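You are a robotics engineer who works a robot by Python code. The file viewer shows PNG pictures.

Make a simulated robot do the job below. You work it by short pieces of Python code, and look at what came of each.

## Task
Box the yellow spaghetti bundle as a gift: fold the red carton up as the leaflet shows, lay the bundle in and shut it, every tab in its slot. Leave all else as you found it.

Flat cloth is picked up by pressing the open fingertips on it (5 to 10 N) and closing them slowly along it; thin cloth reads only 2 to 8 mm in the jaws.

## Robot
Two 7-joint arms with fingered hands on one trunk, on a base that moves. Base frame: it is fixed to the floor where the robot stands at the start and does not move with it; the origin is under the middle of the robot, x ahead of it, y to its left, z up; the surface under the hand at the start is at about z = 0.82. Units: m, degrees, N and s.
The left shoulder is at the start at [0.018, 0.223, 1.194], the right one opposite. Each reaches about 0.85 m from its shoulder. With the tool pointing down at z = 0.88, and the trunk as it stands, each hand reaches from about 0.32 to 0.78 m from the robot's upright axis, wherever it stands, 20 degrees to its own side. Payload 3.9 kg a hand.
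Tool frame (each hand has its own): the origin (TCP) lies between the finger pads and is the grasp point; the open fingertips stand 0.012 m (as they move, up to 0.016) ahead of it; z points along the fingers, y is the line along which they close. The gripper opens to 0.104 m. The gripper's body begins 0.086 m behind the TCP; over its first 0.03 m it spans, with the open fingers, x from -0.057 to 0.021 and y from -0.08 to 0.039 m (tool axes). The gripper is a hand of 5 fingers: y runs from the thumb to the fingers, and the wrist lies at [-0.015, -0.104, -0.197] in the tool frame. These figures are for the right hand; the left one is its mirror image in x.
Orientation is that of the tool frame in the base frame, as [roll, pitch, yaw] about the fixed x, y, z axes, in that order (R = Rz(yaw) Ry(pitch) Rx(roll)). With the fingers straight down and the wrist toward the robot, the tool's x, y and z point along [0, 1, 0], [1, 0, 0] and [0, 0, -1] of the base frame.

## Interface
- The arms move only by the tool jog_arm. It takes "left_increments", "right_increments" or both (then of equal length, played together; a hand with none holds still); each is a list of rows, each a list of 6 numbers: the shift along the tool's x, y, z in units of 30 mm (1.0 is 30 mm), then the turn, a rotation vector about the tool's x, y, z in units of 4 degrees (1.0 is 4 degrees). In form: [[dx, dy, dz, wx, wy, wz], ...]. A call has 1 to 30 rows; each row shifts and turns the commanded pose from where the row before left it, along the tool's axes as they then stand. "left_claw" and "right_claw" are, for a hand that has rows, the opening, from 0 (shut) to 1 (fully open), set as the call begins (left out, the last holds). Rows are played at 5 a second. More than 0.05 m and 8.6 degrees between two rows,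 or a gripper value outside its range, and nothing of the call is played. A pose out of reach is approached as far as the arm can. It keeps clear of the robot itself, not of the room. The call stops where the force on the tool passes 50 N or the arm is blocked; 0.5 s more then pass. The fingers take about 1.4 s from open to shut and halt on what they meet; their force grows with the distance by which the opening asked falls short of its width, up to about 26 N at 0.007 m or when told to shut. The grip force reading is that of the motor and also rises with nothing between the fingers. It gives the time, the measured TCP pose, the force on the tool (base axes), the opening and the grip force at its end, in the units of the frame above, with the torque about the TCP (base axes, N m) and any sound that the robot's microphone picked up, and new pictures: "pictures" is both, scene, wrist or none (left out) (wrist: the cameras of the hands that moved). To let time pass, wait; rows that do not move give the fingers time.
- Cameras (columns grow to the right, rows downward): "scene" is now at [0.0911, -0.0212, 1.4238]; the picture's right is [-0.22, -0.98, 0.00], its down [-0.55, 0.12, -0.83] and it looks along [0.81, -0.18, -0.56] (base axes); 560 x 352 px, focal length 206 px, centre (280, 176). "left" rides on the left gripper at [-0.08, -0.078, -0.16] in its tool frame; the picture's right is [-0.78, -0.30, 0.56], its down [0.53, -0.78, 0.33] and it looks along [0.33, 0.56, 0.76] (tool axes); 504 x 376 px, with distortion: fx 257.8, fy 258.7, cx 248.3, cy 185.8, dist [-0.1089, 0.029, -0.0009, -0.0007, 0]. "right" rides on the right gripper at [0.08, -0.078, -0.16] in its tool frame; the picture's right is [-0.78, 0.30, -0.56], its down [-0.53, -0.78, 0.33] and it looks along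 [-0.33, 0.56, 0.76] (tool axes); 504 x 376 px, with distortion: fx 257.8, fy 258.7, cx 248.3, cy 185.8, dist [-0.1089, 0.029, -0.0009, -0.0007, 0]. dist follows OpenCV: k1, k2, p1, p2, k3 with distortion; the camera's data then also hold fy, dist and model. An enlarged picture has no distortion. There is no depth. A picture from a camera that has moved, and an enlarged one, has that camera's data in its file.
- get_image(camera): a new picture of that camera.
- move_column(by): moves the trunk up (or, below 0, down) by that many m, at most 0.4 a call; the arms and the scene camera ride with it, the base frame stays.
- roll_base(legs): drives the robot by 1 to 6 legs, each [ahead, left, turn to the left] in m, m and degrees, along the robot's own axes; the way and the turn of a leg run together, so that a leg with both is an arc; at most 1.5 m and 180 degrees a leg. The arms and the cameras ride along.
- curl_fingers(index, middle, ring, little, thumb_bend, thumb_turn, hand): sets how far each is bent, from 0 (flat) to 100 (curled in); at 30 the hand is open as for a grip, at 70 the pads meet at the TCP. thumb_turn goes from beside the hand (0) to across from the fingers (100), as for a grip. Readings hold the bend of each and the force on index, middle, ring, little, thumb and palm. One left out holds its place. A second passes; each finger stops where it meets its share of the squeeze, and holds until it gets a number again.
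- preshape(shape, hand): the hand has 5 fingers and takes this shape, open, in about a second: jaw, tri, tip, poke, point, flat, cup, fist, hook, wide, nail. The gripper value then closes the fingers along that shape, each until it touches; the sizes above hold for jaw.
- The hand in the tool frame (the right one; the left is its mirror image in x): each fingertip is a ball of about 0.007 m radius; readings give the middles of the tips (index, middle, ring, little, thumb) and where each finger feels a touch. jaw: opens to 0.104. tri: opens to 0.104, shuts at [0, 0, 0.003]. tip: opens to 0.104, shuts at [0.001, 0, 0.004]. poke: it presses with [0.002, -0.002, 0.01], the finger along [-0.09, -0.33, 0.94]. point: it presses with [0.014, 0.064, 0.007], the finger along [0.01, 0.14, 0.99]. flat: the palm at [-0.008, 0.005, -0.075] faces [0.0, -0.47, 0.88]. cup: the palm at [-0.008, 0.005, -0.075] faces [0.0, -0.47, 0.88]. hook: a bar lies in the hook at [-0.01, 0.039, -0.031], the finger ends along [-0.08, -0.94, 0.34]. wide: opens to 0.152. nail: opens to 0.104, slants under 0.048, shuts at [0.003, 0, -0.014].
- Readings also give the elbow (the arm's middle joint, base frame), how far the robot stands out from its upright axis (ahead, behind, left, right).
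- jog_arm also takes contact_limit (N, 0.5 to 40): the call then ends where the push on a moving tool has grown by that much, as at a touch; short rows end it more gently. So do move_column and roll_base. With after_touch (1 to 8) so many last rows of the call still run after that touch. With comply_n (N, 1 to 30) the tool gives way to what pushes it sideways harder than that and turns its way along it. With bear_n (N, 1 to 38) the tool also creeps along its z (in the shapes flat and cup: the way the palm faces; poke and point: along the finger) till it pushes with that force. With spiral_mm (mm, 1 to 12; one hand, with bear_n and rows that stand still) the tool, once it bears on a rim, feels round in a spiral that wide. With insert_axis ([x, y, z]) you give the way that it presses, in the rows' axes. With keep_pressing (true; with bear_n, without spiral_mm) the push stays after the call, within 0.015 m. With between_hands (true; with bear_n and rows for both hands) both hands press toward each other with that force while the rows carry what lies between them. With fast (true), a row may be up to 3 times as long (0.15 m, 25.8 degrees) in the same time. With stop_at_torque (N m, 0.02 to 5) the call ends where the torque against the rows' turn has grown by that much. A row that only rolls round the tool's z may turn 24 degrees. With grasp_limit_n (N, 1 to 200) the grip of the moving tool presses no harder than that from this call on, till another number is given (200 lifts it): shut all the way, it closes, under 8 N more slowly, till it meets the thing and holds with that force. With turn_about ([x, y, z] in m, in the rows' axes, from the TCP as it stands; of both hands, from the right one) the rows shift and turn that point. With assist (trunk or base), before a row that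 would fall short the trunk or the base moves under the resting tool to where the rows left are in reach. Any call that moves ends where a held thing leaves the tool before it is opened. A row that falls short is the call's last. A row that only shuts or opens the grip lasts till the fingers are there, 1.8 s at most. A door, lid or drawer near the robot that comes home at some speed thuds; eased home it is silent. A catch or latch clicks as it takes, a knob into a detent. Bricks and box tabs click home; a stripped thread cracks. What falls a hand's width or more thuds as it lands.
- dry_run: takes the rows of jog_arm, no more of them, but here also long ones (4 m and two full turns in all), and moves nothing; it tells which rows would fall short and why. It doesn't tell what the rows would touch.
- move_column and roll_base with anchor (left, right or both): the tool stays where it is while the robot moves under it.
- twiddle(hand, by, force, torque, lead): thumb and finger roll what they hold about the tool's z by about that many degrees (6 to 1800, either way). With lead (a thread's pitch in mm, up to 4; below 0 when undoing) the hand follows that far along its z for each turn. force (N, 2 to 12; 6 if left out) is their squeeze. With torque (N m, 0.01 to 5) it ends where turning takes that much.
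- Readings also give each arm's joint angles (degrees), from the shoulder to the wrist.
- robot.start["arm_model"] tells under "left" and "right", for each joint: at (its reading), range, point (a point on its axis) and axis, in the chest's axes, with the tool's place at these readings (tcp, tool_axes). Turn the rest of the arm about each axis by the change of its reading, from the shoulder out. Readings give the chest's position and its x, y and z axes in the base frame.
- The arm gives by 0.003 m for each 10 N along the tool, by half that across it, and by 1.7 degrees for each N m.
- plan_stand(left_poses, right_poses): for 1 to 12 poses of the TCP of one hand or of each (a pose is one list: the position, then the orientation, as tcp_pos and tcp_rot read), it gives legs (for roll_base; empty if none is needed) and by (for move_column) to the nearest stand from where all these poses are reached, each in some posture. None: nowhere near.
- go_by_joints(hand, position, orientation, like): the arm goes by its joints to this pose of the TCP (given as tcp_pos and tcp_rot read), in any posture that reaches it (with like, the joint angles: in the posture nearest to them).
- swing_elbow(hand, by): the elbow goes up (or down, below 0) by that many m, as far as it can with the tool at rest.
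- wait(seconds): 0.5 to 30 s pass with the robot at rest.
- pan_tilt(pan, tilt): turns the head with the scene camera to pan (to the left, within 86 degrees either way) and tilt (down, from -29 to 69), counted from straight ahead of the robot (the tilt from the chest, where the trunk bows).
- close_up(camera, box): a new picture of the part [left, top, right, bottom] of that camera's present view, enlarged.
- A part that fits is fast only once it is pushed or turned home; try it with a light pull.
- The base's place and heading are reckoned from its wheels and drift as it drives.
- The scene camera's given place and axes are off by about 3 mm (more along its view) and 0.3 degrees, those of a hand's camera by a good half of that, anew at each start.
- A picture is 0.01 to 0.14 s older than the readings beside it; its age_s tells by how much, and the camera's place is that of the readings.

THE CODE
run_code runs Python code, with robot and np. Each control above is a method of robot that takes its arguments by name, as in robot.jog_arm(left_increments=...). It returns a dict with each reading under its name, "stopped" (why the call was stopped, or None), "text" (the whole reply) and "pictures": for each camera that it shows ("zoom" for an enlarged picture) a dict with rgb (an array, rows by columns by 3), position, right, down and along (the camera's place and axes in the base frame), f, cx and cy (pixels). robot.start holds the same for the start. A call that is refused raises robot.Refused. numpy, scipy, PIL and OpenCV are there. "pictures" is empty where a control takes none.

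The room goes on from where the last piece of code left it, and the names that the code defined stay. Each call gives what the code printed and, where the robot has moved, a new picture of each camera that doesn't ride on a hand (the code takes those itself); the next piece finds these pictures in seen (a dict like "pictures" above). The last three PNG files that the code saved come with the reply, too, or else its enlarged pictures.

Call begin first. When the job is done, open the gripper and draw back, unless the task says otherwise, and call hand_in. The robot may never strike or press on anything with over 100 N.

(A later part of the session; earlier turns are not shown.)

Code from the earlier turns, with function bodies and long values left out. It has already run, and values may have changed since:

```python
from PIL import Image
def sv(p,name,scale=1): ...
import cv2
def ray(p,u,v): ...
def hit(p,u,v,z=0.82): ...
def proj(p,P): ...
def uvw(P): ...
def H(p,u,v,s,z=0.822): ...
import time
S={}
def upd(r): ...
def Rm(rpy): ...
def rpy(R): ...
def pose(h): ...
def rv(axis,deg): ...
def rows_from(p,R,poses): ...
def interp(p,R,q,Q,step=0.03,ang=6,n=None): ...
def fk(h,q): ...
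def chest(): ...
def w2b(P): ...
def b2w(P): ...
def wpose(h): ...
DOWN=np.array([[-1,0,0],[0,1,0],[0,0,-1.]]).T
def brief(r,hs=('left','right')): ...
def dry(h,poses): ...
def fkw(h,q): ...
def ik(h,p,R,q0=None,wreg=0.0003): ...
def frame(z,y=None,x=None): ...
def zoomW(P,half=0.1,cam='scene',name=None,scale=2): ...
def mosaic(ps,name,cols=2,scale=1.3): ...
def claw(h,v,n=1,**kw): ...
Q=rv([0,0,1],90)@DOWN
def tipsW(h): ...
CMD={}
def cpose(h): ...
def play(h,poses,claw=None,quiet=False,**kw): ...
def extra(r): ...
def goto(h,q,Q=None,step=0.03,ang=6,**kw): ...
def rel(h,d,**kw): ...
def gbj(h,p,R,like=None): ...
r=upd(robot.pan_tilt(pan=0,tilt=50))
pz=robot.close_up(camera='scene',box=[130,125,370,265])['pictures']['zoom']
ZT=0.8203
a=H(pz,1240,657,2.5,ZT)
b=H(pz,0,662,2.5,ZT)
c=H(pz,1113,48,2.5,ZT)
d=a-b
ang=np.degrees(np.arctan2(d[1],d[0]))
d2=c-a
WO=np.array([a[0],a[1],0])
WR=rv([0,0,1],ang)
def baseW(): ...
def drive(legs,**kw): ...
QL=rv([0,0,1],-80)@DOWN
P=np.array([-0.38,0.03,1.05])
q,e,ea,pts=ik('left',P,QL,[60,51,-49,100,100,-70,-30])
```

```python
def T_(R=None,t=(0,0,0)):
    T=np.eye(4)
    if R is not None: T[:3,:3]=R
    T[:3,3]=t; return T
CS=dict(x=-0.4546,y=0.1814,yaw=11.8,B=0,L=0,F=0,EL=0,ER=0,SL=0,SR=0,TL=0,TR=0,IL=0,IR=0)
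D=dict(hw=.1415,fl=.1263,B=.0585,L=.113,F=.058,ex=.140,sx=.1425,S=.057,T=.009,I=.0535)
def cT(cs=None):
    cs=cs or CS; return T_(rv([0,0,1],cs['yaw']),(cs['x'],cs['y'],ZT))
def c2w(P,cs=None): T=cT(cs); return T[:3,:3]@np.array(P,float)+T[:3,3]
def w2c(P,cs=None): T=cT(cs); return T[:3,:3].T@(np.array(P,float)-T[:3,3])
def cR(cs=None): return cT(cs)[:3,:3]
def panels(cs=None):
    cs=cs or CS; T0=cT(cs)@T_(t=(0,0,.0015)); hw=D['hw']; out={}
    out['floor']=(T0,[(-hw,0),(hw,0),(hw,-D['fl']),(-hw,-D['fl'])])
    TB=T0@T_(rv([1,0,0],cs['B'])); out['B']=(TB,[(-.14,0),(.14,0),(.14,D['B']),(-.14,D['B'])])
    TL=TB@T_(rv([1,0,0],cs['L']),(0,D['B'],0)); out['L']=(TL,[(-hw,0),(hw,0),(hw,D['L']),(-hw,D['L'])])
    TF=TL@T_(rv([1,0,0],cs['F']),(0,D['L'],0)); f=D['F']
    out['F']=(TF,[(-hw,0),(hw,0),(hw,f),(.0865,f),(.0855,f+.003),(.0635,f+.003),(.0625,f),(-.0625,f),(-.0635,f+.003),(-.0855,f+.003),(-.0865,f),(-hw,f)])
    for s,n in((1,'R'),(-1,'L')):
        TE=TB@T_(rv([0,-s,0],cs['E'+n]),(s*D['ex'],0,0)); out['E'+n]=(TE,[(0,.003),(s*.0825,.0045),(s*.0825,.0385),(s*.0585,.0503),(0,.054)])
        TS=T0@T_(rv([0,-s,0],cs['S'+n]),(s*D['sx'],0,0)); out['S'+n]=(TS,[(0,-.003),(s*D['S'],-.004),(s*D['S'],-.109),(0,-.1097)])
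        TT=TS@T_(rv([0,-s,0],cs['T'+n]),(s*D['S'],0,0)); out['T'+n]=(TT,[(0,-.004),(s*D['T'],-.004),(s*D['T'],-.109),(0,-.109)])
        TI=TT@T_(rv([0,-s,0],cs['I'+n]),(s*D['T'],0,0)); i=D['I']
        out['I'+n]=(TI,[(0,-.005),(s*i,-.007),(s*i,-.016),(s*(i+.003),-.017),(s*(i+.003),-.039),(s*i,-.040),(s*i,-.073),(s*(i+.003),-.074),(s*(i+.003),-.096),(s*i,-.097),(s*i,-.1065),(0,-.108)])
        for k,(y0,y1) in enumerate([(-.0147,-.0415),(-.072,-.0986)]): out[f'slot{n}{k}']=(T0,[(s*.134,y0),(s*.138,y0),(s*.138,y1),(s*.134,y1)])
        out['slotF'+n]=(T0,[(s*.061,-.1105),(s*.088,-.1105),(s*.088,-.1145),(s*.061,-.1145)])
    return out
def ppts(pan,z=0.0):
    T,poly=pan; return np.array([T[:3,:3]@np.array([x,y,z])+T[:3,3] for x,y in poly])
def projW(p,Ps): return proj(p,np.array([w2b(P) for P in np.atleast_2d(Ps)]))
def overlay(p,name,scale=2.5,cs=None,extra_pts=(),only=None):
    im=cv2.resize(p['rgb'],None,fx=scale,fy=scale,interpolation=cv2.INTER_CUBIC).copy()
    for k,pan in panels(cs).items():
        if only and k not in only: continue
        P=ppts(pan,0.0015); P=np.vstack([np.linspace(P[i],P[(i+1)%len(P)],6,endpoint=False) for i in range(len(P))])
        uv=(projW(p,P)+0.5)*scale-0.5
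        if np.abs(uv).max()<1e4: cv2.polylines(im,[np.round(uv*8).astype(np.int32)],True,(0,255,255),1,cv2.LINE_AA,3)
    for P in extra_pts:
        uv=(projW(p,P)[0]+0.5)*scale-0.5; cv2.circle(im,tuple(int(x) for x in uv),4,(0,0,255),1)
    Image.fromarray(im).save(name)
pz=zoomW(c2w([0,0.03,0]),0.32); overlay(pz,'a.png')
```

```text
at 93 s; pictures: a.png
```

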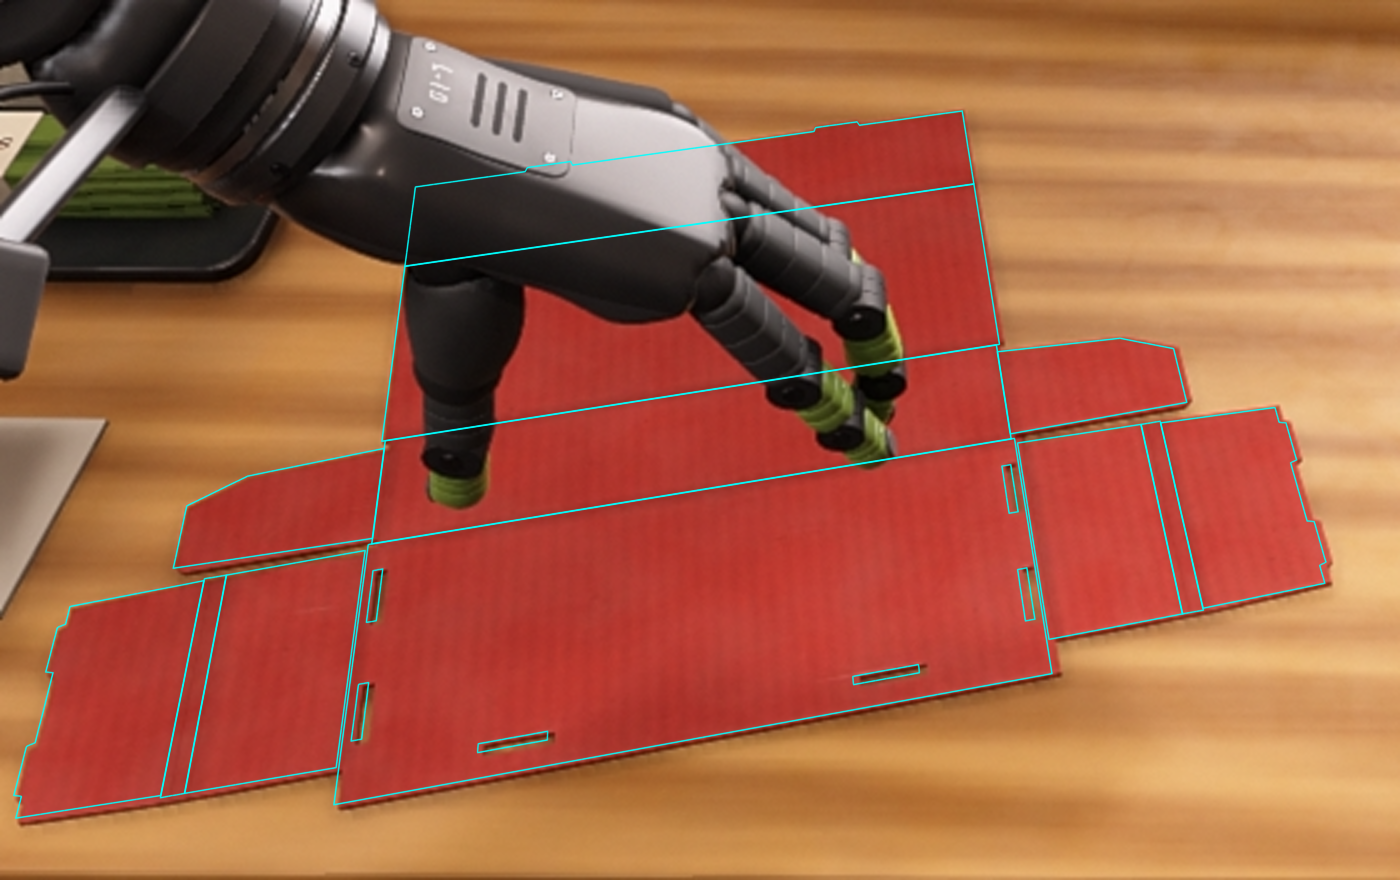

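```python
CS['yaw']=12.4; CS['x']=-0.4540
MCP=np.array([[0.010,0.027,-0.082],[-0.011,0.031,-0.084],[-0.031,0.027,-0.086],[-0.048,0.016,-0.092]])
LEN=np.array([[.045,.027,.017],[.050,.031,.017],[.046,.029,.017],[.037,.023,.016]])
def chain(base,tip,L,sgn=1,coup=0.7):
    d=tip-base; dist=np.linalg.norm(d); u=d/dist
    n=np.cross(u,[1,0,0])*sgn; n/=np.linalg.norm(n)   # dorsal side
    best=None
    for a in np.radians(np.arange(0,121,2)):
        ang=np.array([0,-a,-a*(1+coup)]); pts=np.cumsum(np.stack([L*np.cos(ang),L*np.sin(ang)],1),0)
        e=abs(np.linalg.norm(pts[-1])-dist)
        if best is None or e<best[0]: best=(e,pts)
    pts=best[1]; th=-np.arctan2(pts[-1][1],pts[-1][0]); Rr=np.array([[np.cos(th),-np.sin(th)],[np.sin(th),np.cos(th)]]); pts=pts@Rr.T
    return [base]+[base+u*x+n*y for x,y in pts[:-1]]+[tip]
def handS(h,tips=None):
    tips=np.array(S[h+'_fingertips'] if tips is None else tips,float).copy()
    if h=='left': tips[:,0]*=-1
    sp=[];lab=[]
    def cap(a,b,r0,r1,l,n=4):
        for t in np.linspace(0,1,n): sp.append(np.r_[a+(b-a)*t,r0+(r1-r0)*t]); lab.append(l)
    for i,nm in enumerate(['index','middle','ring','little']):
        c=chain(MCP[i],tips[i],LEN[i]); cap(c[0],c[1],.011,.009,nm+'1',5); cap(c[1],c[2],.009,.008,nm+'2'); cap(c[2],c[3],.008,.0072,nm+'3',3)
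    c=chain(np.array([0.002,-0.028,-0.098]),tips[4],np.array([.050,.033,.025]),-1,1.6)
    cap(c[0],c[1],.018,.014,'thumb1',5); cap(c[1],c[2],.011,.010,'thumb2'); cap(c[2],c[3],.009,.008,'thumb3')
    for x in(0.006,-0.017,-0.040): cap(np.array([x,0.014,-0.092]),np.array([x*0.6-0.006,-0.040,-0.117]),.018,.022,'palm',5)
    cap(np.array([-.015,-.055,-.131]),np.array([-.015,-.104,-.197]),.036,.05,'wrist',4)
    cap(np.array([.02,-.075,-.158]),np.array([.08,-.083,-.167]),.012,.012,'strut',4); sp.append(np.array([.083,-.083,-.167,.024])); lab.append('cam')
    sp=np.array(sp)
    if h=='left': sp[:,0]*=-1
    return sp,np.array(lab)
def sW(sp,p,R): return np.c_[sp[:,:3]@R.T+p,sp[:,3]]
def clear(sp,lab,p,R,cs=None,skip=(),others=None,n=3):
    s=sW(sp,p,R); res=[]; m=np.array([not any(l.startswith(k) for k in skip) for l in lab]); s=s[m]; lb=lab[m]
    for k,(T,poly) in panels(cs).items():
        if k.startswith('slot'): continue
        q=(s[:,:3]-T[:3,3])@T[:3,:3]; po=np.array(poly); lo=np.r_[po.min(0),-.0015]; hi=np.r_[po.max(0),.0015]
        d=np.linalg.norm(np.maximum(0,np.maximum(lo-q,q-hi)),axis=1)-s[:,3]; i=d.argmin(); res.append((round(float(d[i]*1000),1),k,str(lb[i])))
    lo=np.array([-1.24,0,0.0]); hi=np.array([0,.556,ZT]); q=s[:,:3]
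    d=np.linalg.norm(np.maximum(0,np.maximum(lo-q,q-hi)),axis=1)-s[:,3]; i=d.argmin(); res.append((round(float(d[i]*1000),1),'table',str(lb[i])))
    if others is not None:
        d=np.linalg.norm(s[:,None,:3]-others[None,:,:3],axis=2)-s[:,None,3]-others[None,:,3]; i=np.unravel_index(d.argmin(),d.shape); res.append((round(float(d.min()*1000),1),'other',str(lb[i[0]])))
    return sorted(res)[:n]
def nowS(h): sp,lab=handS(h); return sW(sp,*wpose(h))
def drawS(p,s,name,scale=2.5):
    im=cv2.resize(p['rgb'],None,fx=scale,fy=scale,interpolation=cv2.INTER_CUBIC).copy()
    for x in s:
        uv=(projW(p,x[:3])[0]+.5)*scale-.5; dep=(w2b(x[:3])-p['position'])@p['along']
        cv2.circle(im,(int(uv[0]),int(uv[1])),int(x[3]*p['f']/dep*scale),(0,255,255),1,cv2.LINE_AA)
    Image.fromarray(im).save(name)
pz=zoomW(wpose('left')[0]+[-0.04,0,0.08],0.2); drawS(pz,nowS('left'),'a.png',2)
# hold pose: y along carton X, tilted toward the robot
def holdR(tilt,cs=None): return cR(cs)@rv([1,0,0],tilt)@rv([0,0,1],-90)@DOWN
QH=holdR(30); PH=c2w([0.01,-0.06,0.03])
print(QH,ik('left',PH,QH)[:3],ik('left',PH,QH)[3][3])
sp,lab=handS('left'); print(clear(sp,lab,PH,QH))
```

```text
[[-0.186   0.9767 -0.1074]
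 [ 0.8458  0.2147  0.4883]
 [ 0.5     0.     -0.866 ]] (array([ 28.6121,  51.4382, -47.5877,  99.7977,  63.8065, -39.157 , -56.1839]), np.float64(5.451886105299384e-07), np.float64(0.0002663772141292887)) [-0.6791 -0.2329  1.0676]
[(14.3, 'floor', 'index3'), (17.3, 'table', 'index3'), (47.1, 'B', 'ring3')]
at 93 s; pictures: a.png
```

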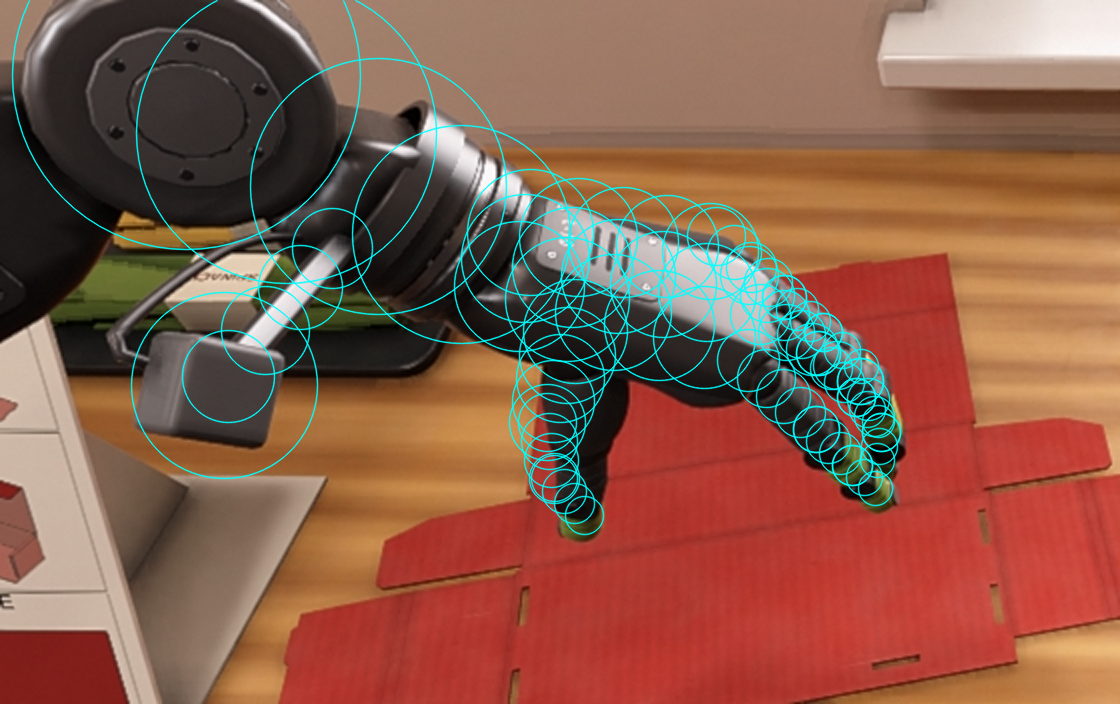

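```python
def tipT(h,i): return np.array(S[h+'_fingertips'][i])
def hold_pose(xc,yc,tilt,zc,h='left',yaw=0):
    Q=cR()@rv([0,0,1],yaw)@rv([1,0,0],tilt)@rv([0,0,1],-90 if h=='left' else 90)@DOWN
    a=Q@tipT(h,0)-[0,0,.0072]; b=Q@tipT(h,4)-[0,0,.0078]
    d=a-b; ax=np.cross([0,0,1],d); Q=rv(ax,np.degrees(np.arcsin(d[2]/np.linalg.norm(d))))@Q
    a=Q@tipT(h,0)-[0,0,.0072]; b=Q@tipT(h,4)-[0,0,.0078]
    return c2w([xc,yc,zc])-(a+b)/2,Q
PH,QH=hold_pose(0.01,-0.06,30,0.003)
goto('left',PH+[0,0,0.06],QH)
goto('left',PH+[0,0,0.008],QH,step=0.015)
r=goto('left',PH-[0,0,0.008],QH,step=0.0015,contact_limit=5)
print(tipsW('left'),S.get('left_touch'))
pz=zoomW(c2w([0,0.0,0]),0.32); overlay(pz,'a.png',2)
```

```text
left p [-0.4327  0.1286  0.8953] z [-0.09  0.49 -0.87] y [0.98 0.21 0.02] F [-0.4 -1.  -0.1] ff [0.1, 0.0, 0.1, 0.0, 0.1, 0.0] q [ 48.  60. -69. 104.  70. -32. -47.]
left p [-0.4309  0.1279  0.8419] z [-0.09  0.49 -0.87] y [0.98 0.21 0.02] F [-0.1  0.4 -0.2] ff [0.0, 0.1, 0.0, 0.1, 0.0, 0.0] q [ 44.  57. -71.  98.  69. -26. -50.]
left p [-0.4321  0.1247  0.833 ] z [-0.09  0.49 -0.87] y [0.98 0.21 0.02] F [-1.1  0.1  2. ] ff [1.3, 0.0, 0.1, 0.0, 1.0, 0.1] q [ 43.  56. -71.  97.  69. -25. -51.]
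STOPPED stopped in row 10 (left hand): the force on the tool changed by as much as was asked; the commanded pose now lies on the row's line, as far along as the tool got
[[-0.3736  0.1339  0.8288]
 [-0.3773  0.1482  0.8359]
 [-0.3788  0.1615  0.8483]
 [-0.3835  0.164   0.8722]
 [-0.4908  0.1123  0.8305]] [[-0.0088, 0.0599, 0.0077], None, None, None, [-0.0039, -0.0612, 0.0071]]
at 99 s; pictures: scene, a.png
```

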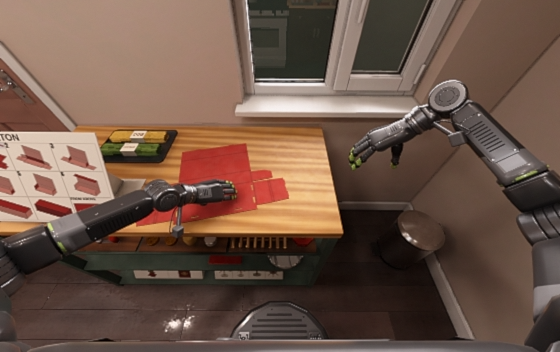

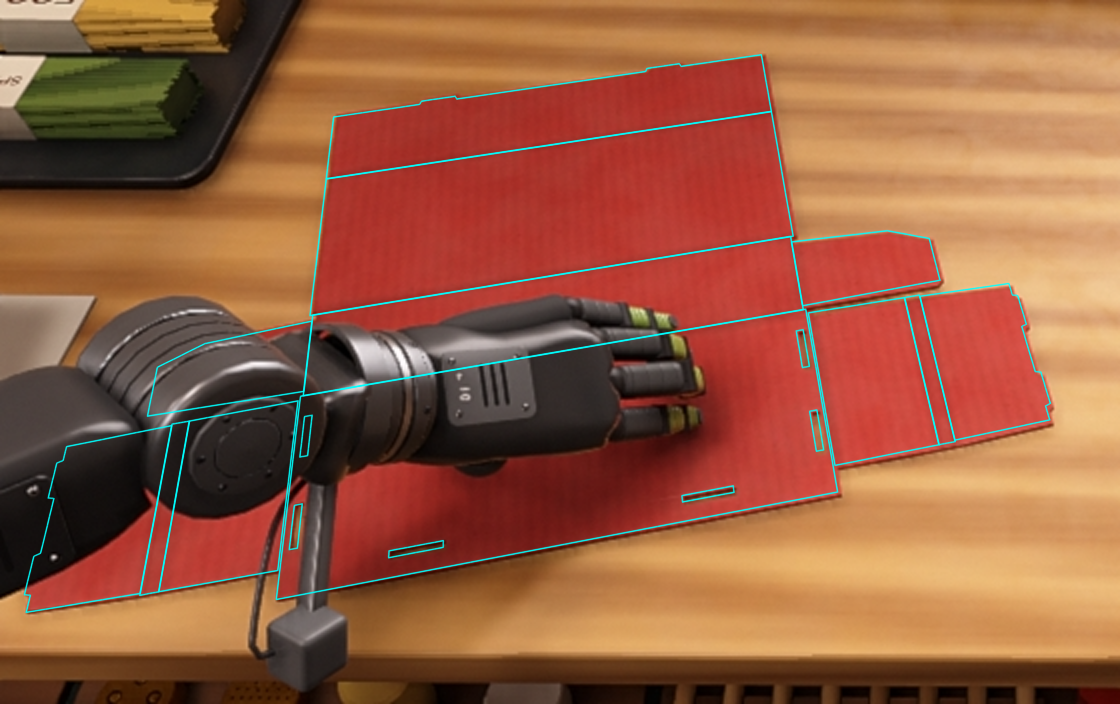

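```python
def downT(h): return [float(x) for x in cpose(h)[1].T@np.array([0,0,-1.])]
def press(h,N,n=6,**kw):
    r=upd(robot.jog_arm(**{h+'_increments':[[0]*6]*n},bear_n=N,insert_axis=downT(h),**kw)); CMD.pop(h,None); brief(r,(h,)); extra(r); return r
r=press('left',6)
print(r['text'].split('\n')[-3:])
def drag(h,x,y,yaw,N=6,step=0.012,ang=1.5):
    p,R=wpose(h); CMD.pop(h,None); T0=cT(); new=dict(CS,x=x,y=y,yaw=yaw); M=cT(new)@np.linalg.inv(T0)
    r=play(h,interp(p,R,M[:3,:3]@p+M[:3,3],M[:3,:3]@R,step,ang),bear_n=N,insert_axis=downT(h))
    CS.update(new); return r
drag('left',-0.37,0.18,10)
pz=zoomW(c2w([0,0.0,0]),0.32); overlay(pz,'a.png',2)
```

```text
left p [-0.4287  0.1262  0.8347] z [-0.08  0.49 -0.87] y [0.98 0.21 0.03] F [1.1 0.4 6.1] ff [4.9, 0.0, 0.0, 0.0, 0.6, 0.0] q [ 43.  56. -71.  97.  69. -25. -52.]
['chest position: [1.0487, -1.0366, 1.2487]', 'chest axes: [[0.3351, 0.9422, -0.0043], [-0.9422, 0.3351, 0.0006], [0.002, 0.0039, 1.0]]', 'head pan, tilt: [-0.1, 50.0]']
left p [-0.3488  0.1241  0.8349] z [-0.06  0.5  -0.86] y [0.98 0.17 0.03] F [-1.2  1.   4.9] ff [5.3, 0.0, 0.0, 0.0, 0.0, 0.0] q [ 42.  47. -69.  99.  53. -32. -39.]
at 105 s; pictures: scene, a.png
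```

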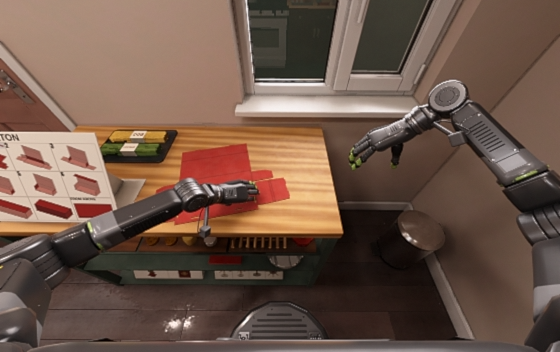

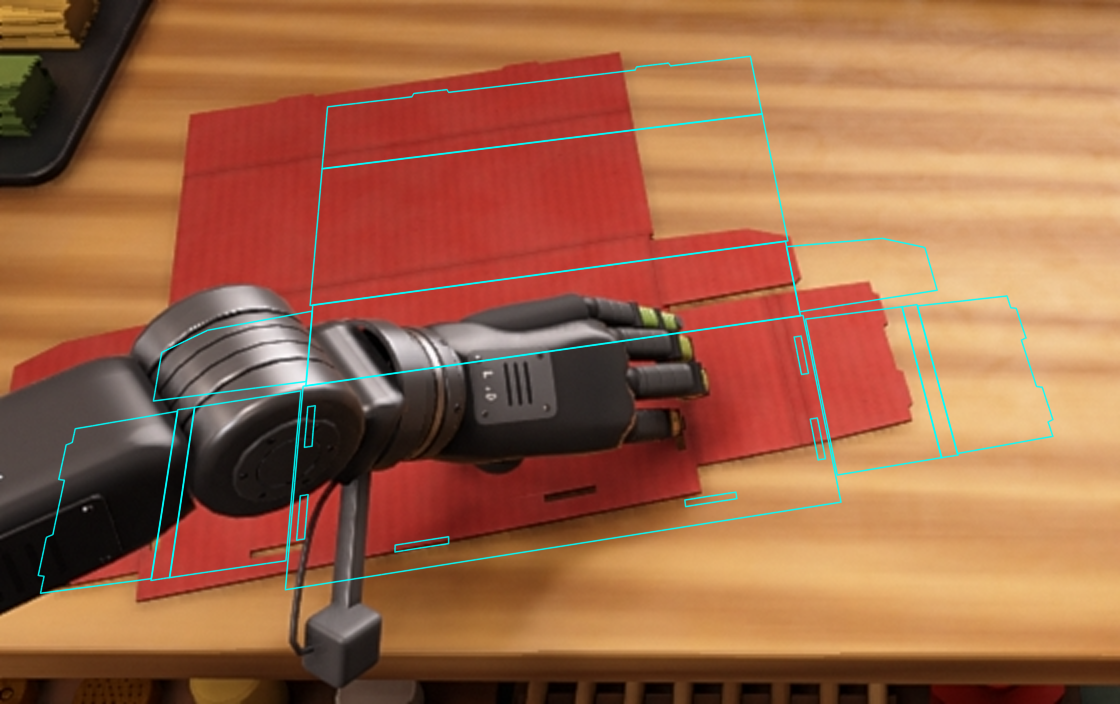

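```python
print(S.get('left_touch'),S['left_fingertips'])
CS.update(x=-0.4540,y=0.1814,yaw=12.4)
rel('left',[0,0,0.04])
upd(robot.preshape(shape='wide',hand='left')); print(S['left_fingertips'],S['left_bend'])
PH,QH=hold_pose(0.01,-0.06,25,0.003)
sp,lab=handS('left'); print(clear(sp,lab,PH,QH,skip=('index3','thumb3')))
goto('left',PH+[0,0,0.03],QH)
goto('left',PH+[0,0,0.008],QH,step=0.015)
r=goto('left',PH-[0,0,0.008],QH,step=0.0015,contact_limit=4)
r=press('left',6)
print(tipsW('left'),S.get('left_touch'),S['left_fingertips'])
p=robot.get_image(camera='left')['pictures']['left']; sv(p,'a.png',2)
```

```text
[[-0.0102, 0.0502, 0.0088], None, None, None, None] [[-0.007, 0.0492, 0.005], [0.0105, 0.0586, 0.0042], [0.0282, 0.0603, 0.0001], [0.0431, 0.0568, -0.0189], [-0.0002, -0.0604, 0.0025]]
left p [-0.3488  0.1237  0.8715] z [-0.07  0.5  -0.87] y [0.98 0.17 0.02] F [-0.4 -0.1 -0.3] ff [0.1, 0.1, 0.0, 0.0, 0.1, 0.0] q [ 44.  49. -67. 104.  54. -37. -36.]
[[-0.0058, 0.0825, -0.0137], [0.0104, 0.0822, -0.0128], [0.0283, 0.079, -0.0123], [0.0454, 0.0742, -0.0343], [-0.0028, -0.0839, -0.0151]] [15.0, 17.0, 17.0, 4.0, 0.0, 100.0]
[(6.0, 'floor', 'middle3'), (9.0, 'table', 'middle3'), (28.7, 'B', 'ring3')]
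left p [-0.4327  0.1355  0.8477] z [-0.08  0.41 -0.91] y [0.98 0.21 0.01] F [-0.4 -0.   0.5] ff [0.0, 0.1, 0.0, 0.1, 0.0, 0.0] q [ 46.  55. -68.  94.  78. -34. -56.]
left p [-0.4325  0.1358  0.8244] z [-0.08  0.41 -0.91] y [0.98 0.21 0.01] F [-0.1 -0.5 -0.9] ff [0.0, 0.1, 0.0, 0.0, 0.0, 0.0] q [ 44.  53. -69.  92.  78. -32. -59.]
left p [-0.4332  0.1344  0.8177] z [-0.08  0.41 -0.91] y [0.98 0.21 0.01] F [-0.1  0.3  2. ] ff [1.5, 0.0, 0.1, 0.0, 0.3, 0.1] q [ 44.  53. -69.  90.  79. -31. -60.]
STOPPED stopped in row 9 (left hand): the force on the tool changed by as much as was asked; the commanded pose now lies on the row's line, as far along as the tool got
left p [-0.4331  0.1346  0.8173] z [-0.08  0.41 -0.91] y [0.98 0.21 0.01] F [-1.3 -0.8  4.6] ff [3.9, 0.1, 0.1, 0.0, 1.7, 0.0] q [ 43.  52. -69.  90.  79. -30. -61.]
[[-0.3492  0.1406  0.83  ]
 [-0.3534  0.157   0.8347]
 [-0.3568  0.1702  0.8451]
 [-0.364   0.1764  0.8716]
 [-0.5142  0.1107  0.8315]] [[-0.0096, 0.0879, -0.0106], None, None, None, [-0.0015, -0.0844, -0.0096]] [[-0.0062, 0.0834, -0.0155], [0.0112, 0.0829, -0.0127], [0.0279, 0.0826, -0.0165], [0.0459, 0.0772, -0.0374], [0.001, -0.0841, -0.0165]]
at 112 s; pictures: scene, a.png
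```

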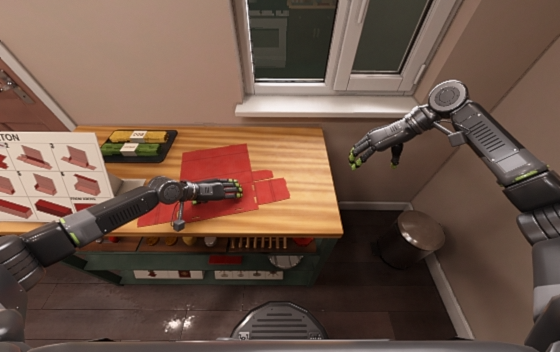

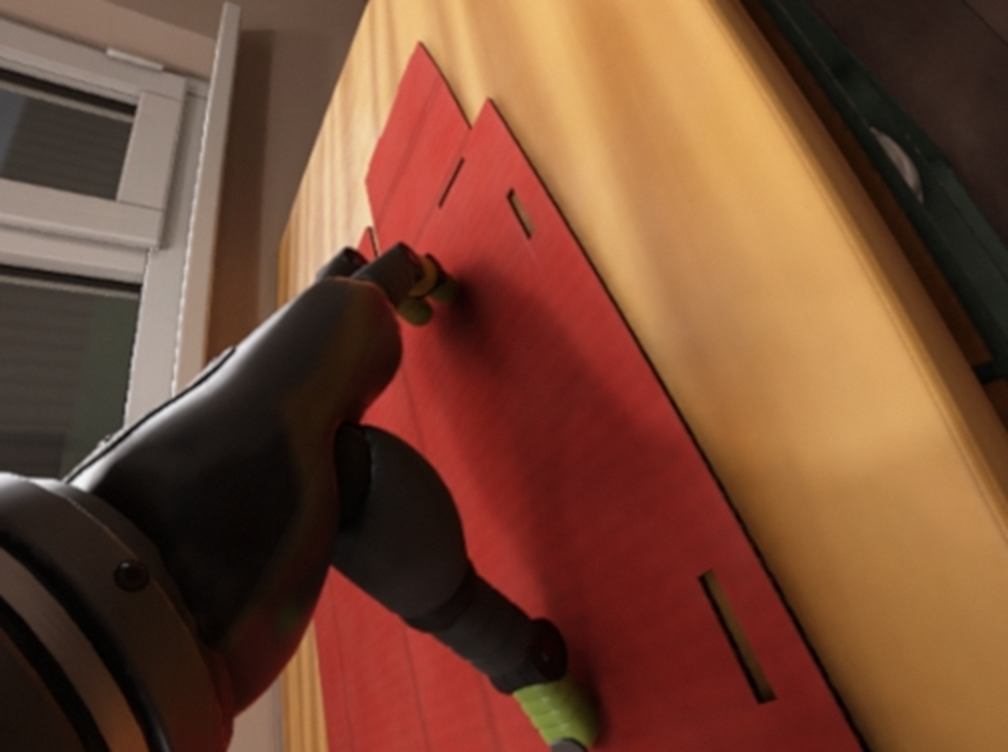

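```python
r=drag('left',-0.42,0.1814,12.4,N=6,step=0.005)
print(S.get('left_touch'),S['left_fingertips'],S['left_bend'])
pz=zoomW(c2w([0,0.0,0]),0.32); overlay(pz,'a.png',2)
```

```text
left p [-0.4005  0.1355  0.818 ] z [-0.08  0.41 -0.91] y [0.98 0.21 0.01] F [-2.8  0.2  5.4] ff [3.9, 0.0, 0.0, 0.1, 1.8, 0.0] q [ 44.  49. -69.  92.  71. -32. -52.]
[[-0.0104, 0.0865, -0.0096], None, None, None, [-0.0027, -0.084, -0.0085]] [[-0.0059, 0.0817, -0.0148], [0.0112, 0.0829, -0.0127], [0.0279, 0.0826, -0.0165], [0.0459, 0.0772, -0.0374], [0.0002, -0.0837, -0.0151]] [14.0, 16.0, 13.0, 0.0, 0.0, 100.0]
at 114 s; pictures: scene, a.png
```

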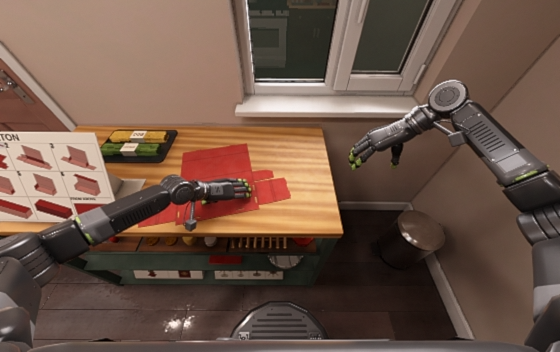

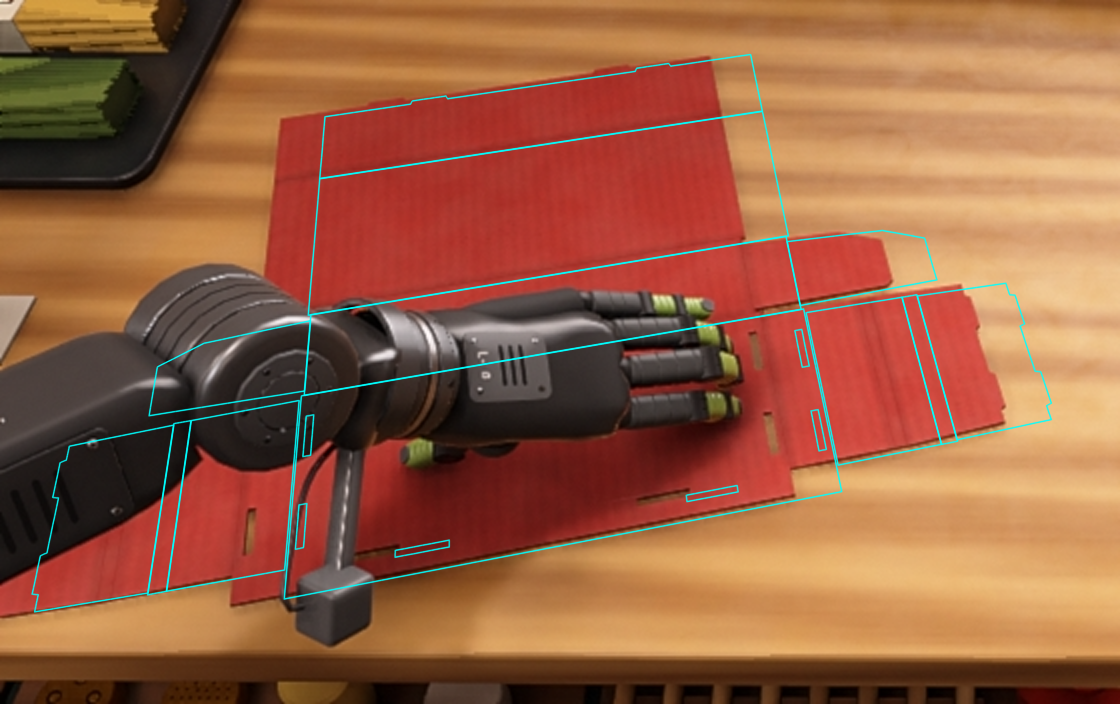

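```python
CS.update(x=-0.449,y=0.1805,yaw=12.4)
rel('left',[0,0,0.04])
def curl(h,**kw):
    r=upd(robot.curl_fingers(hand=h,**kw)); print(h,S[h+'_shape'],S[h+'_bend'],S[h+'_fingertips'],S[h+'_finger forces']); extra(r); return r
curl('left',index=0,middle=0,ring=0,little=0,thumb_bend=0,thumb_turn=100)
p=robot.get_image(camera='left')['pictures']['left']; sv(p,'a.png',2)
PH,QH=hold_pose(0.01,-0.06,25,0.003)
sp,lab=handS('left'); print(clear(sp,lab,PH,QH,skip=('index3','thumb3')))
```

```text
left p [-0.3984  0.1324  0.8539] z [-0.08  0.41 -0.91] y [0.98 0.21 0.01] F [0.4 0.4 0.3] ff [0.1, 0.0, 0.0, 0.0, 0.0, 0.0] q [ 46.  52. -68.  97.  69. -36. -47.]
left fingers [1.0, 10.0, 4.0, 0.0, 6.0, 98.0] [[-0.0111, 0.0947, -0.0235], [0.0113, 0.0921, -0.0099], [0.0311, 0.0929, -0.0208], [0.0538, 0.0783, -0.038], [-0.0022, -0.0779, -0.0081]] [0.0, 0.1, 0.0, 0.1, 0.0, 0.0]
[(-2.6, 'floor', 'middle3'), (0.4, 'table', 'middle3'), (29.0, 'B', 'ring3')]
at 117 s; pictures: scene, a.png
```

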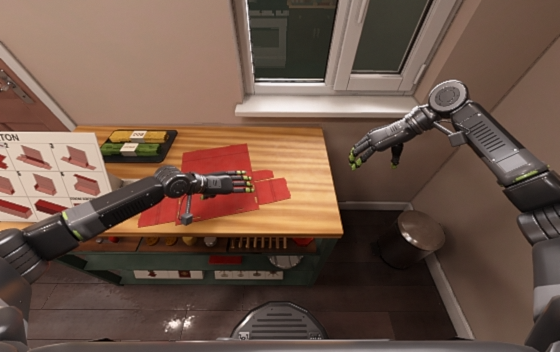

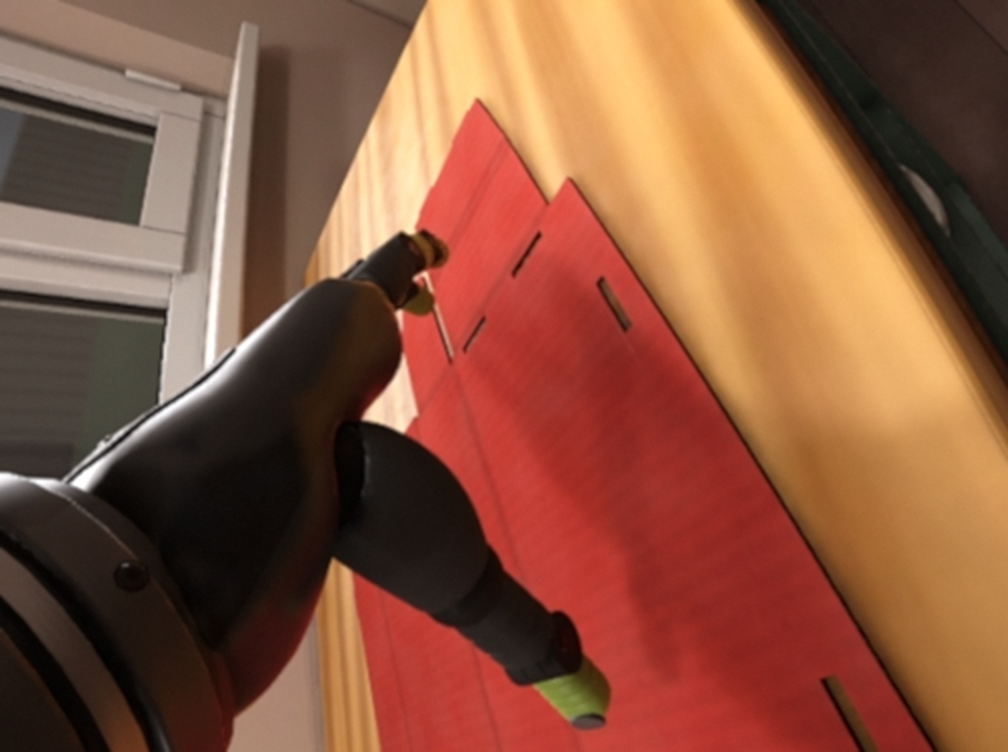

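```python
upd(robot.wait(seconds=1)); print(S['left_bend'],S['left_fingertips'])
PH,QH=hold_pose(0.01,-0.06,28,0.003)
sp,lab=handS('left'); print(clear(sp,lab,PH,QH,skip=('index3','thumb3')))
goto('left',PH+[0,0,0.03],QH)
goto('left',PH+[0,0,0.010],QH,step=0.015)
r=goto('left',PH-[0,0,0.008],QH,step=0.0015,contact_limit=4)
r=press('left',5)
print(S.get('left_touch'),S['left_fingertips'])
r=drag('left',-0.41,0.1805,12.4,N=5,step=0.005)
print(S.get('left_touch'),S['left_fingertips'],S['left_bend'])
pz=zoomW(c2w([0,0.0,0]),0.32); overlay(pz,'a.png',2)
```

```text
[0.0, 1.0, 0.0, 0.0, 6.0, 98.0] [[-0.0113, 0.0959, -0.0247], [0.0105, 0.1047, -0.018], [0.0332, 0.0998, -0.0259], [0.053, 0.0764, -0.037], [-0.0022, -0.0779, -0.0081]]
[(3.9, 'floor', 'middle3'), (6.9, 'table', 'middle3'), (30.8, 'SR', 'middle3')]
left p [-0.4377  0.1351  0.8464] z [-0.16  0.45 -0.88] y [ 0.97  0.21 -0.07] F [-0.8 -0.3 -0.3] ff [0.0, 0.1, 0.0, 0.1, 0.0, 0.0] q [ 45.  55. -68.  97.  66. -35. -49.]
left p [-0.4381  0.1344  0.827 ] z [-0.16  0.45 -0.88] y [ 0.97  0.22 -0.07] F [ 0.8  0.5 -1. ] ff [0.0, 0.0, 0.0, 0.1, 0.0, 0.2] q [ 44.  54. -69.  95.  65. -33. -50.]
left p [-0.4362  0.134   0.82  ] z [-0.16  0.45 -0.88] y [ 0.97  0.21 -0.06] F [0.6 1.5 3.6] ff [2.2, 0.0, 0.1, 0.0, 1.7, 0.0] q [ 43.  53. -69.  94.  66. -32. -51.]
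STOPPED stopped in row 10 (left hand): the force on the tool changed by as much as was asked; the commanded pose now lies on the row's line, as far along as the tool got
left p [-0.436   0.1344  0.8198] z [-0.16  0.45 -0.88] y [ 0.97  0.22 -0.06] F [0.6 0.4 4.8] ff [2.6, 0.0, 0.0, 0.1, 2.6, 0.1] q [ 43.  53. -69.  94.  66. -32. -51.]
[[-0.0148, 0.0947, -0.018], None, None, None, [-0.0079, -0.079, -0.0014]] [[-0.0126, 0.0949, -0.0236], [0.0108, 0.1065, -0.0198], [0.0326, 0.0972, -0.0235], [0.053, 0.0764, -0.037], [-0.0049, -0.0786, -0.008]]
left p [-0.4161  0.1346  0.8199] z [-0.16  0.45 -0.88] y [ 0.97  0.22 -0.07] F [0.8 0.7 3.1] ff [0.4, 0.0, 0.1, 0.0, 2.9, 0.0] q [ 43.  50. -68.  94.  61. -34. -46.]
STOPPED stopped in row 6 (left hand): the held thing left the tool; the commanded pose is now the measured one
[[-0.015, 0.0972, -0.0201], None, None, None, [-0.0075, -0.0772, -0.0012]] [[-0.0123, 0.0965, -0.0253], [0.0108, 0.1065, -0.0198], [0.0326, 0.0972, -0.0235], [0.053, 0.0764, -0.037], [-0.0049, -0.0783, -0.0066]] [0.0, 0.0, 1.0, 0.0, 9.0, 96.0]
at 125 s; pictures: scene, a.png
```

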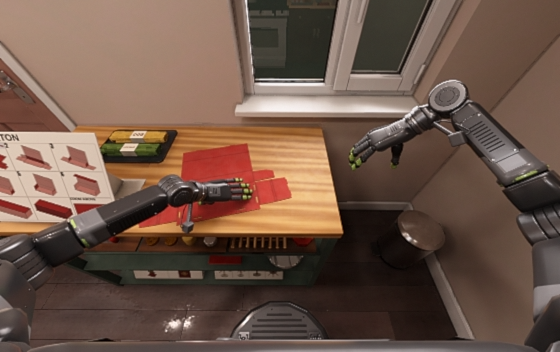

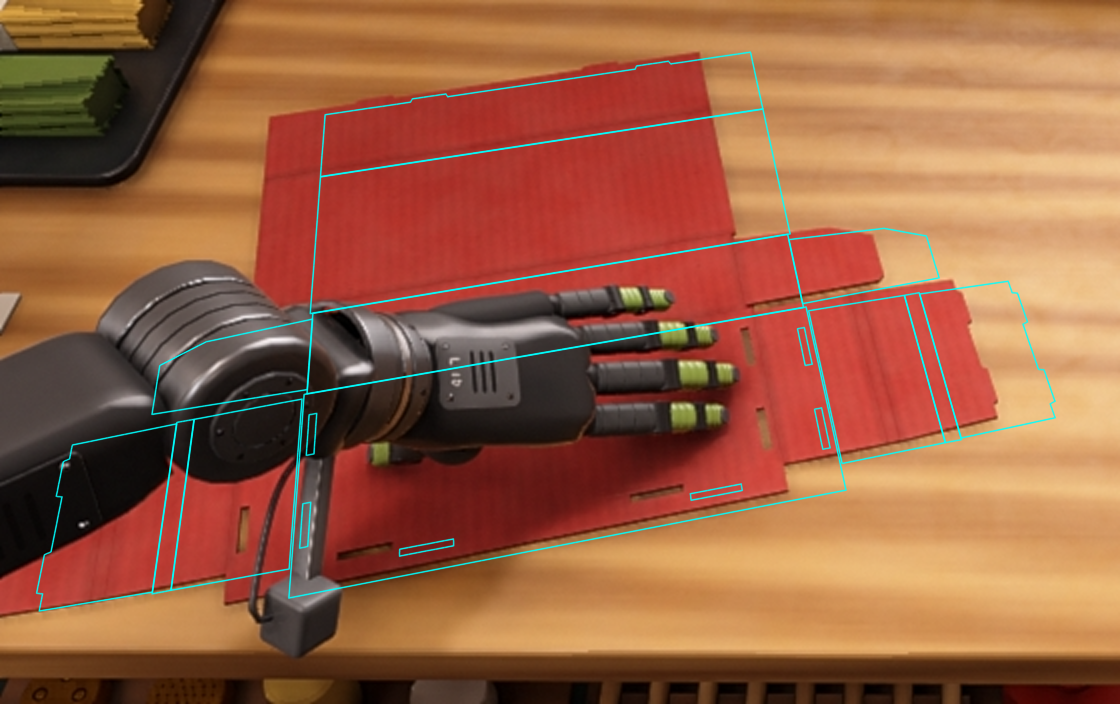

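```python
CS.update(x=-0.441,y=0.181,yaw=12.4)
r=press('left',6)
for i in range(4):
    rel('left',[0.007,0,0],step=0.0035)
    print(S.get('left_touch'),S['left_fingertips'][0],S['left_fingertips'][4])
CS['x']+=0.028
pz=zoomW(c2w([0,0.0,0]),0.32); overlay(pz,'a.png',2)
```

```text
left p [-0.4168  0.1354  0.8197] z [-0.16  0.45 -0.88] y [ 0.97  0.21 -0.07] F [1.  1.4 5. ] ff [1.7, 0.0, 0.1, 0.0, 3.7, 0.0] q [ 43.  50. -68.  94.  61. -34. -47.]
left p [-0.4125  0.1342  0.8201] z [-0.16  0.45 -0.88] y [ 0.97  0.22 -0.07] F [-2.2  1.4  5.5] ff [2.4, 0.0, 0.0, 0.0, 3.7, 0.0] q [ 43.  50. -68.  94.  60. -34. -46.]
[[-0.0144, 0.0953, -0.0191], None, None, None, [-0.0094, -0.0782, -0.0037]] [-0.0112, 0.0959, -0.0242] [-0.0056, -0.079, -0.0077]
left p [-0.4045  0.1342  0.8195] z [-0.16  0.45 -0.88] y [ 0.97  0.22 -0.07] F [-2.8 -0.4  6.7] ff [2.6, 0.0, 0.0, 0.0, 3.8, 0.0] q [ 43.  49. -68.  95.  58. -35. -44.]
[[-0.014, 0.0956, -0.0189], None, None, None, [-0.0101, -0.0794, -0.0026]] [-0.0112, 0.0959, -0.0242] [-0.007, -0.0791, -0.008]
left p [-0.3986  0.1352  0.8197] z [-0.16  0.45 -0.88] y [ 0.97  0.22 -0.07] F [-2.7  0.1  6.1] ff [2.2, 0.0, 0.0, 0.0, 3.8, 0.0] q [ 42.  48. -68.  95.  57. -36. -43.]
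[[-0.014, 0.0949, -0.0191], None, None, None, [-0.0096, -0.0799, -0.0028]] [-0.0112, 0.0959, -0.0242] [-0.007, -0.0791, -0.008]
left p [-0.3898  0.1348  0.8176] z [-0.16  0.45 -0.88] y [ 0.97  0.22 -0.06] F [-0.5  1.4  4.3] ff [2.5, 0.0, 0.0, 0.1, 1.4, 0.1] q [ 42.  47. -68.  95.  55. -36. -42.]
[[-0.0146, 0.0974, -0.0214], None, None, None, [0.0017, -0.0755, -0.0003]] [-0.0117, 0.0969, -0.0257] [0.0041, -0.0753, -0.0063]
at 130 s; pictures: scene, a.png
```

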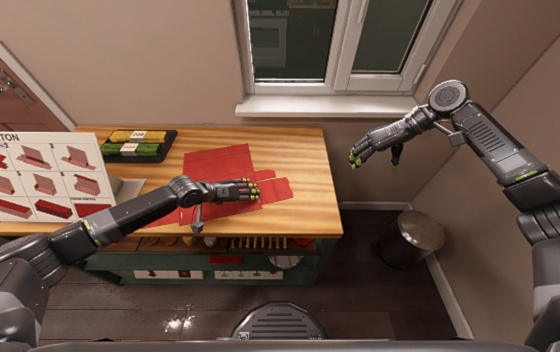

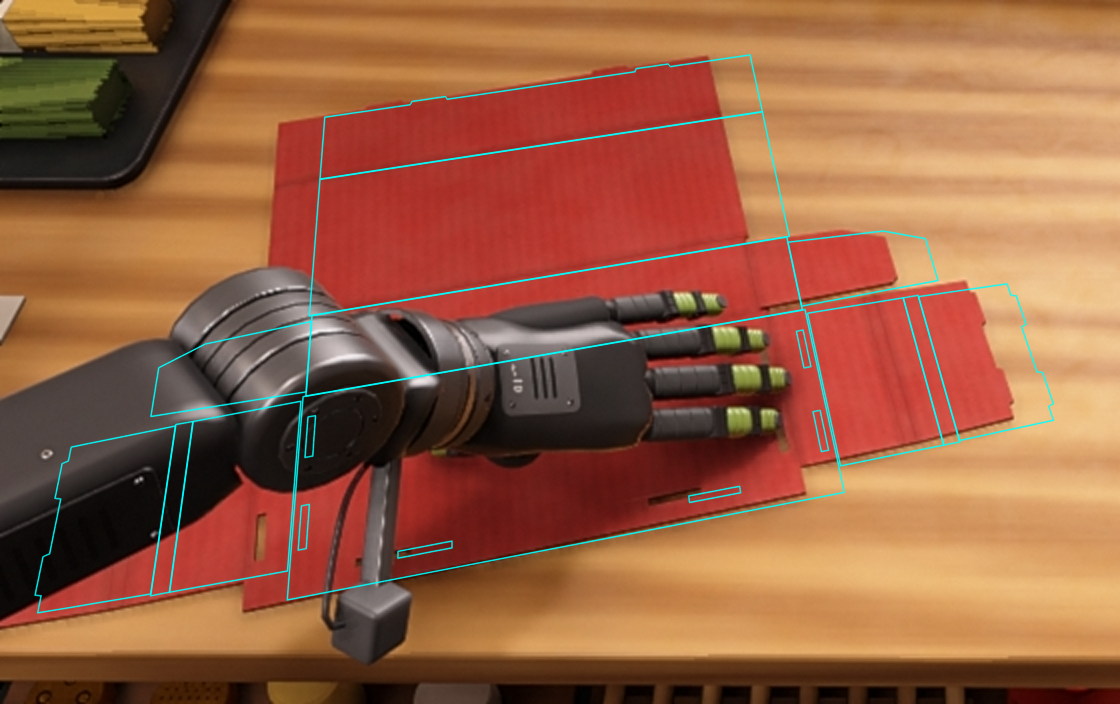

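```python
rel('left',[0,0,0.06])
from scipy.optimize import minimize
def masks(p):
    im=cv2.GaussianBlur(p['rgb'],(0,0),0.6).astype(float); r,g,b=im[...,0],im[...,1],im[...,2]
    red=(g<0.47*r)&(r>35)&(np.abs(g-b)<0.13*r)
    hsv=cv2.cvtColor(im.astype(np.uint8),cv2.COLOR_RGB2HSV)
    wood=(~red)&(hsv[...,0]>7)&(hsv[...,0]<24)&(hsv[...,1]>70)&(r>70)
    return red,wood
def render(p,cs,ss=2):
    Hh,Ww=p['rgb'].shape[:2]; m=np.zeros((Hh*ss,Ww*ss),np.uint8)
    for k,pan in panels(cs).items():
        if k.startswith('slot'): continue
        for z in(0.0015,-0.001):
            P=ppts(pan,z)
            if 'dist' in p: P=np.vstack([np.linspace(P[i],P[(i+1)%len(P)],3,endpoint=False) for i in range(len(P))])
            uv=(proj(p,P@WR.T+WO)+.5)*ss-.5
            if np.abs(uv).max()<2e4: cv2.fillPoly(m,[np.round(uv*16).astype(np.int32)],255,cv2.LINE_8,4)
    return cv2.resize(m,(Ww,Hh),interpolation=cv2.INTER_AREA)/255.
def fit(ps,keys=('x','y','yaw'),cs=None,upd_=True,bg=0.15):
    if isinstance(ps,dict): ps=[ps]
    cs=dict(cs or CS); ms=[masks(p) for p in ps]
    sc=np.array([0.01 if k in'xy' else (2 if k=='yaw' else 8) for k in keys]); x0=np.array([cs[k] for k in keys],float)
    def cost(x):
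        c=dict(cs); c.update(zip(keys,x0+x*sc)); t=0
        for p,(red,wood) in zip(ps,ms):
            m=render(p,c); t+=((1-m)*red).sum()+(m*wood).sum()+bg*(m*(~red)*(~wood)).sum()
        return t
    best=np.zeros(len(keys))
    for s in(1.0,0.25):
        res=minimize(cost,best,method='Nelder-Mead',options=dict(initial_simplex=np.vstack([best,best+s*np.eye(len(keys))]),xatol=0.02,fatol=1,maxfev=120*len(keys))); best=res.x
    cs.update(zip(keys,[float(v) for v in x0+best*sc]))
    print({k:round(cs[k],4 if k in'xy' else 1) for k in keys},'cost',round(res.fun))
    if upd_: CS.update(cs)
    return cs
CS['x']=-0.433
pz=zoomW(c2w([0,0.03,0]),0.34); t=time.time(); fit(pz,bg=0); print(time.time()-t); overlay(pz,'a.png',2)
red,wood=masks(pz); Image.fromarray((np.stack([red,wood,0*red],2)*255).astype(np.uint8)).save('b.png')
```

```text
left p [-0.3886  0.1337  0.8256] z [-0.16  0.45 -0.88] y [ 0.97  0.21 -0.06] F [-0.3 -0.1 -0.1] ff [0.1, 0.0, 0.1, 0.0, 0.0, 0.1] q [ 43.  48. -67.  96.  56. -37. -41.]
STOPPED stopped in row 2 (left hand): the held thing left the tool; the commanded pose is now the measured one
{'x': -0.4367, 'y': 0.1787, 'yaw': 13.5} cost 824
1.1162042617797852
at 131 s; pictures: scene, a.png, b.png
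```

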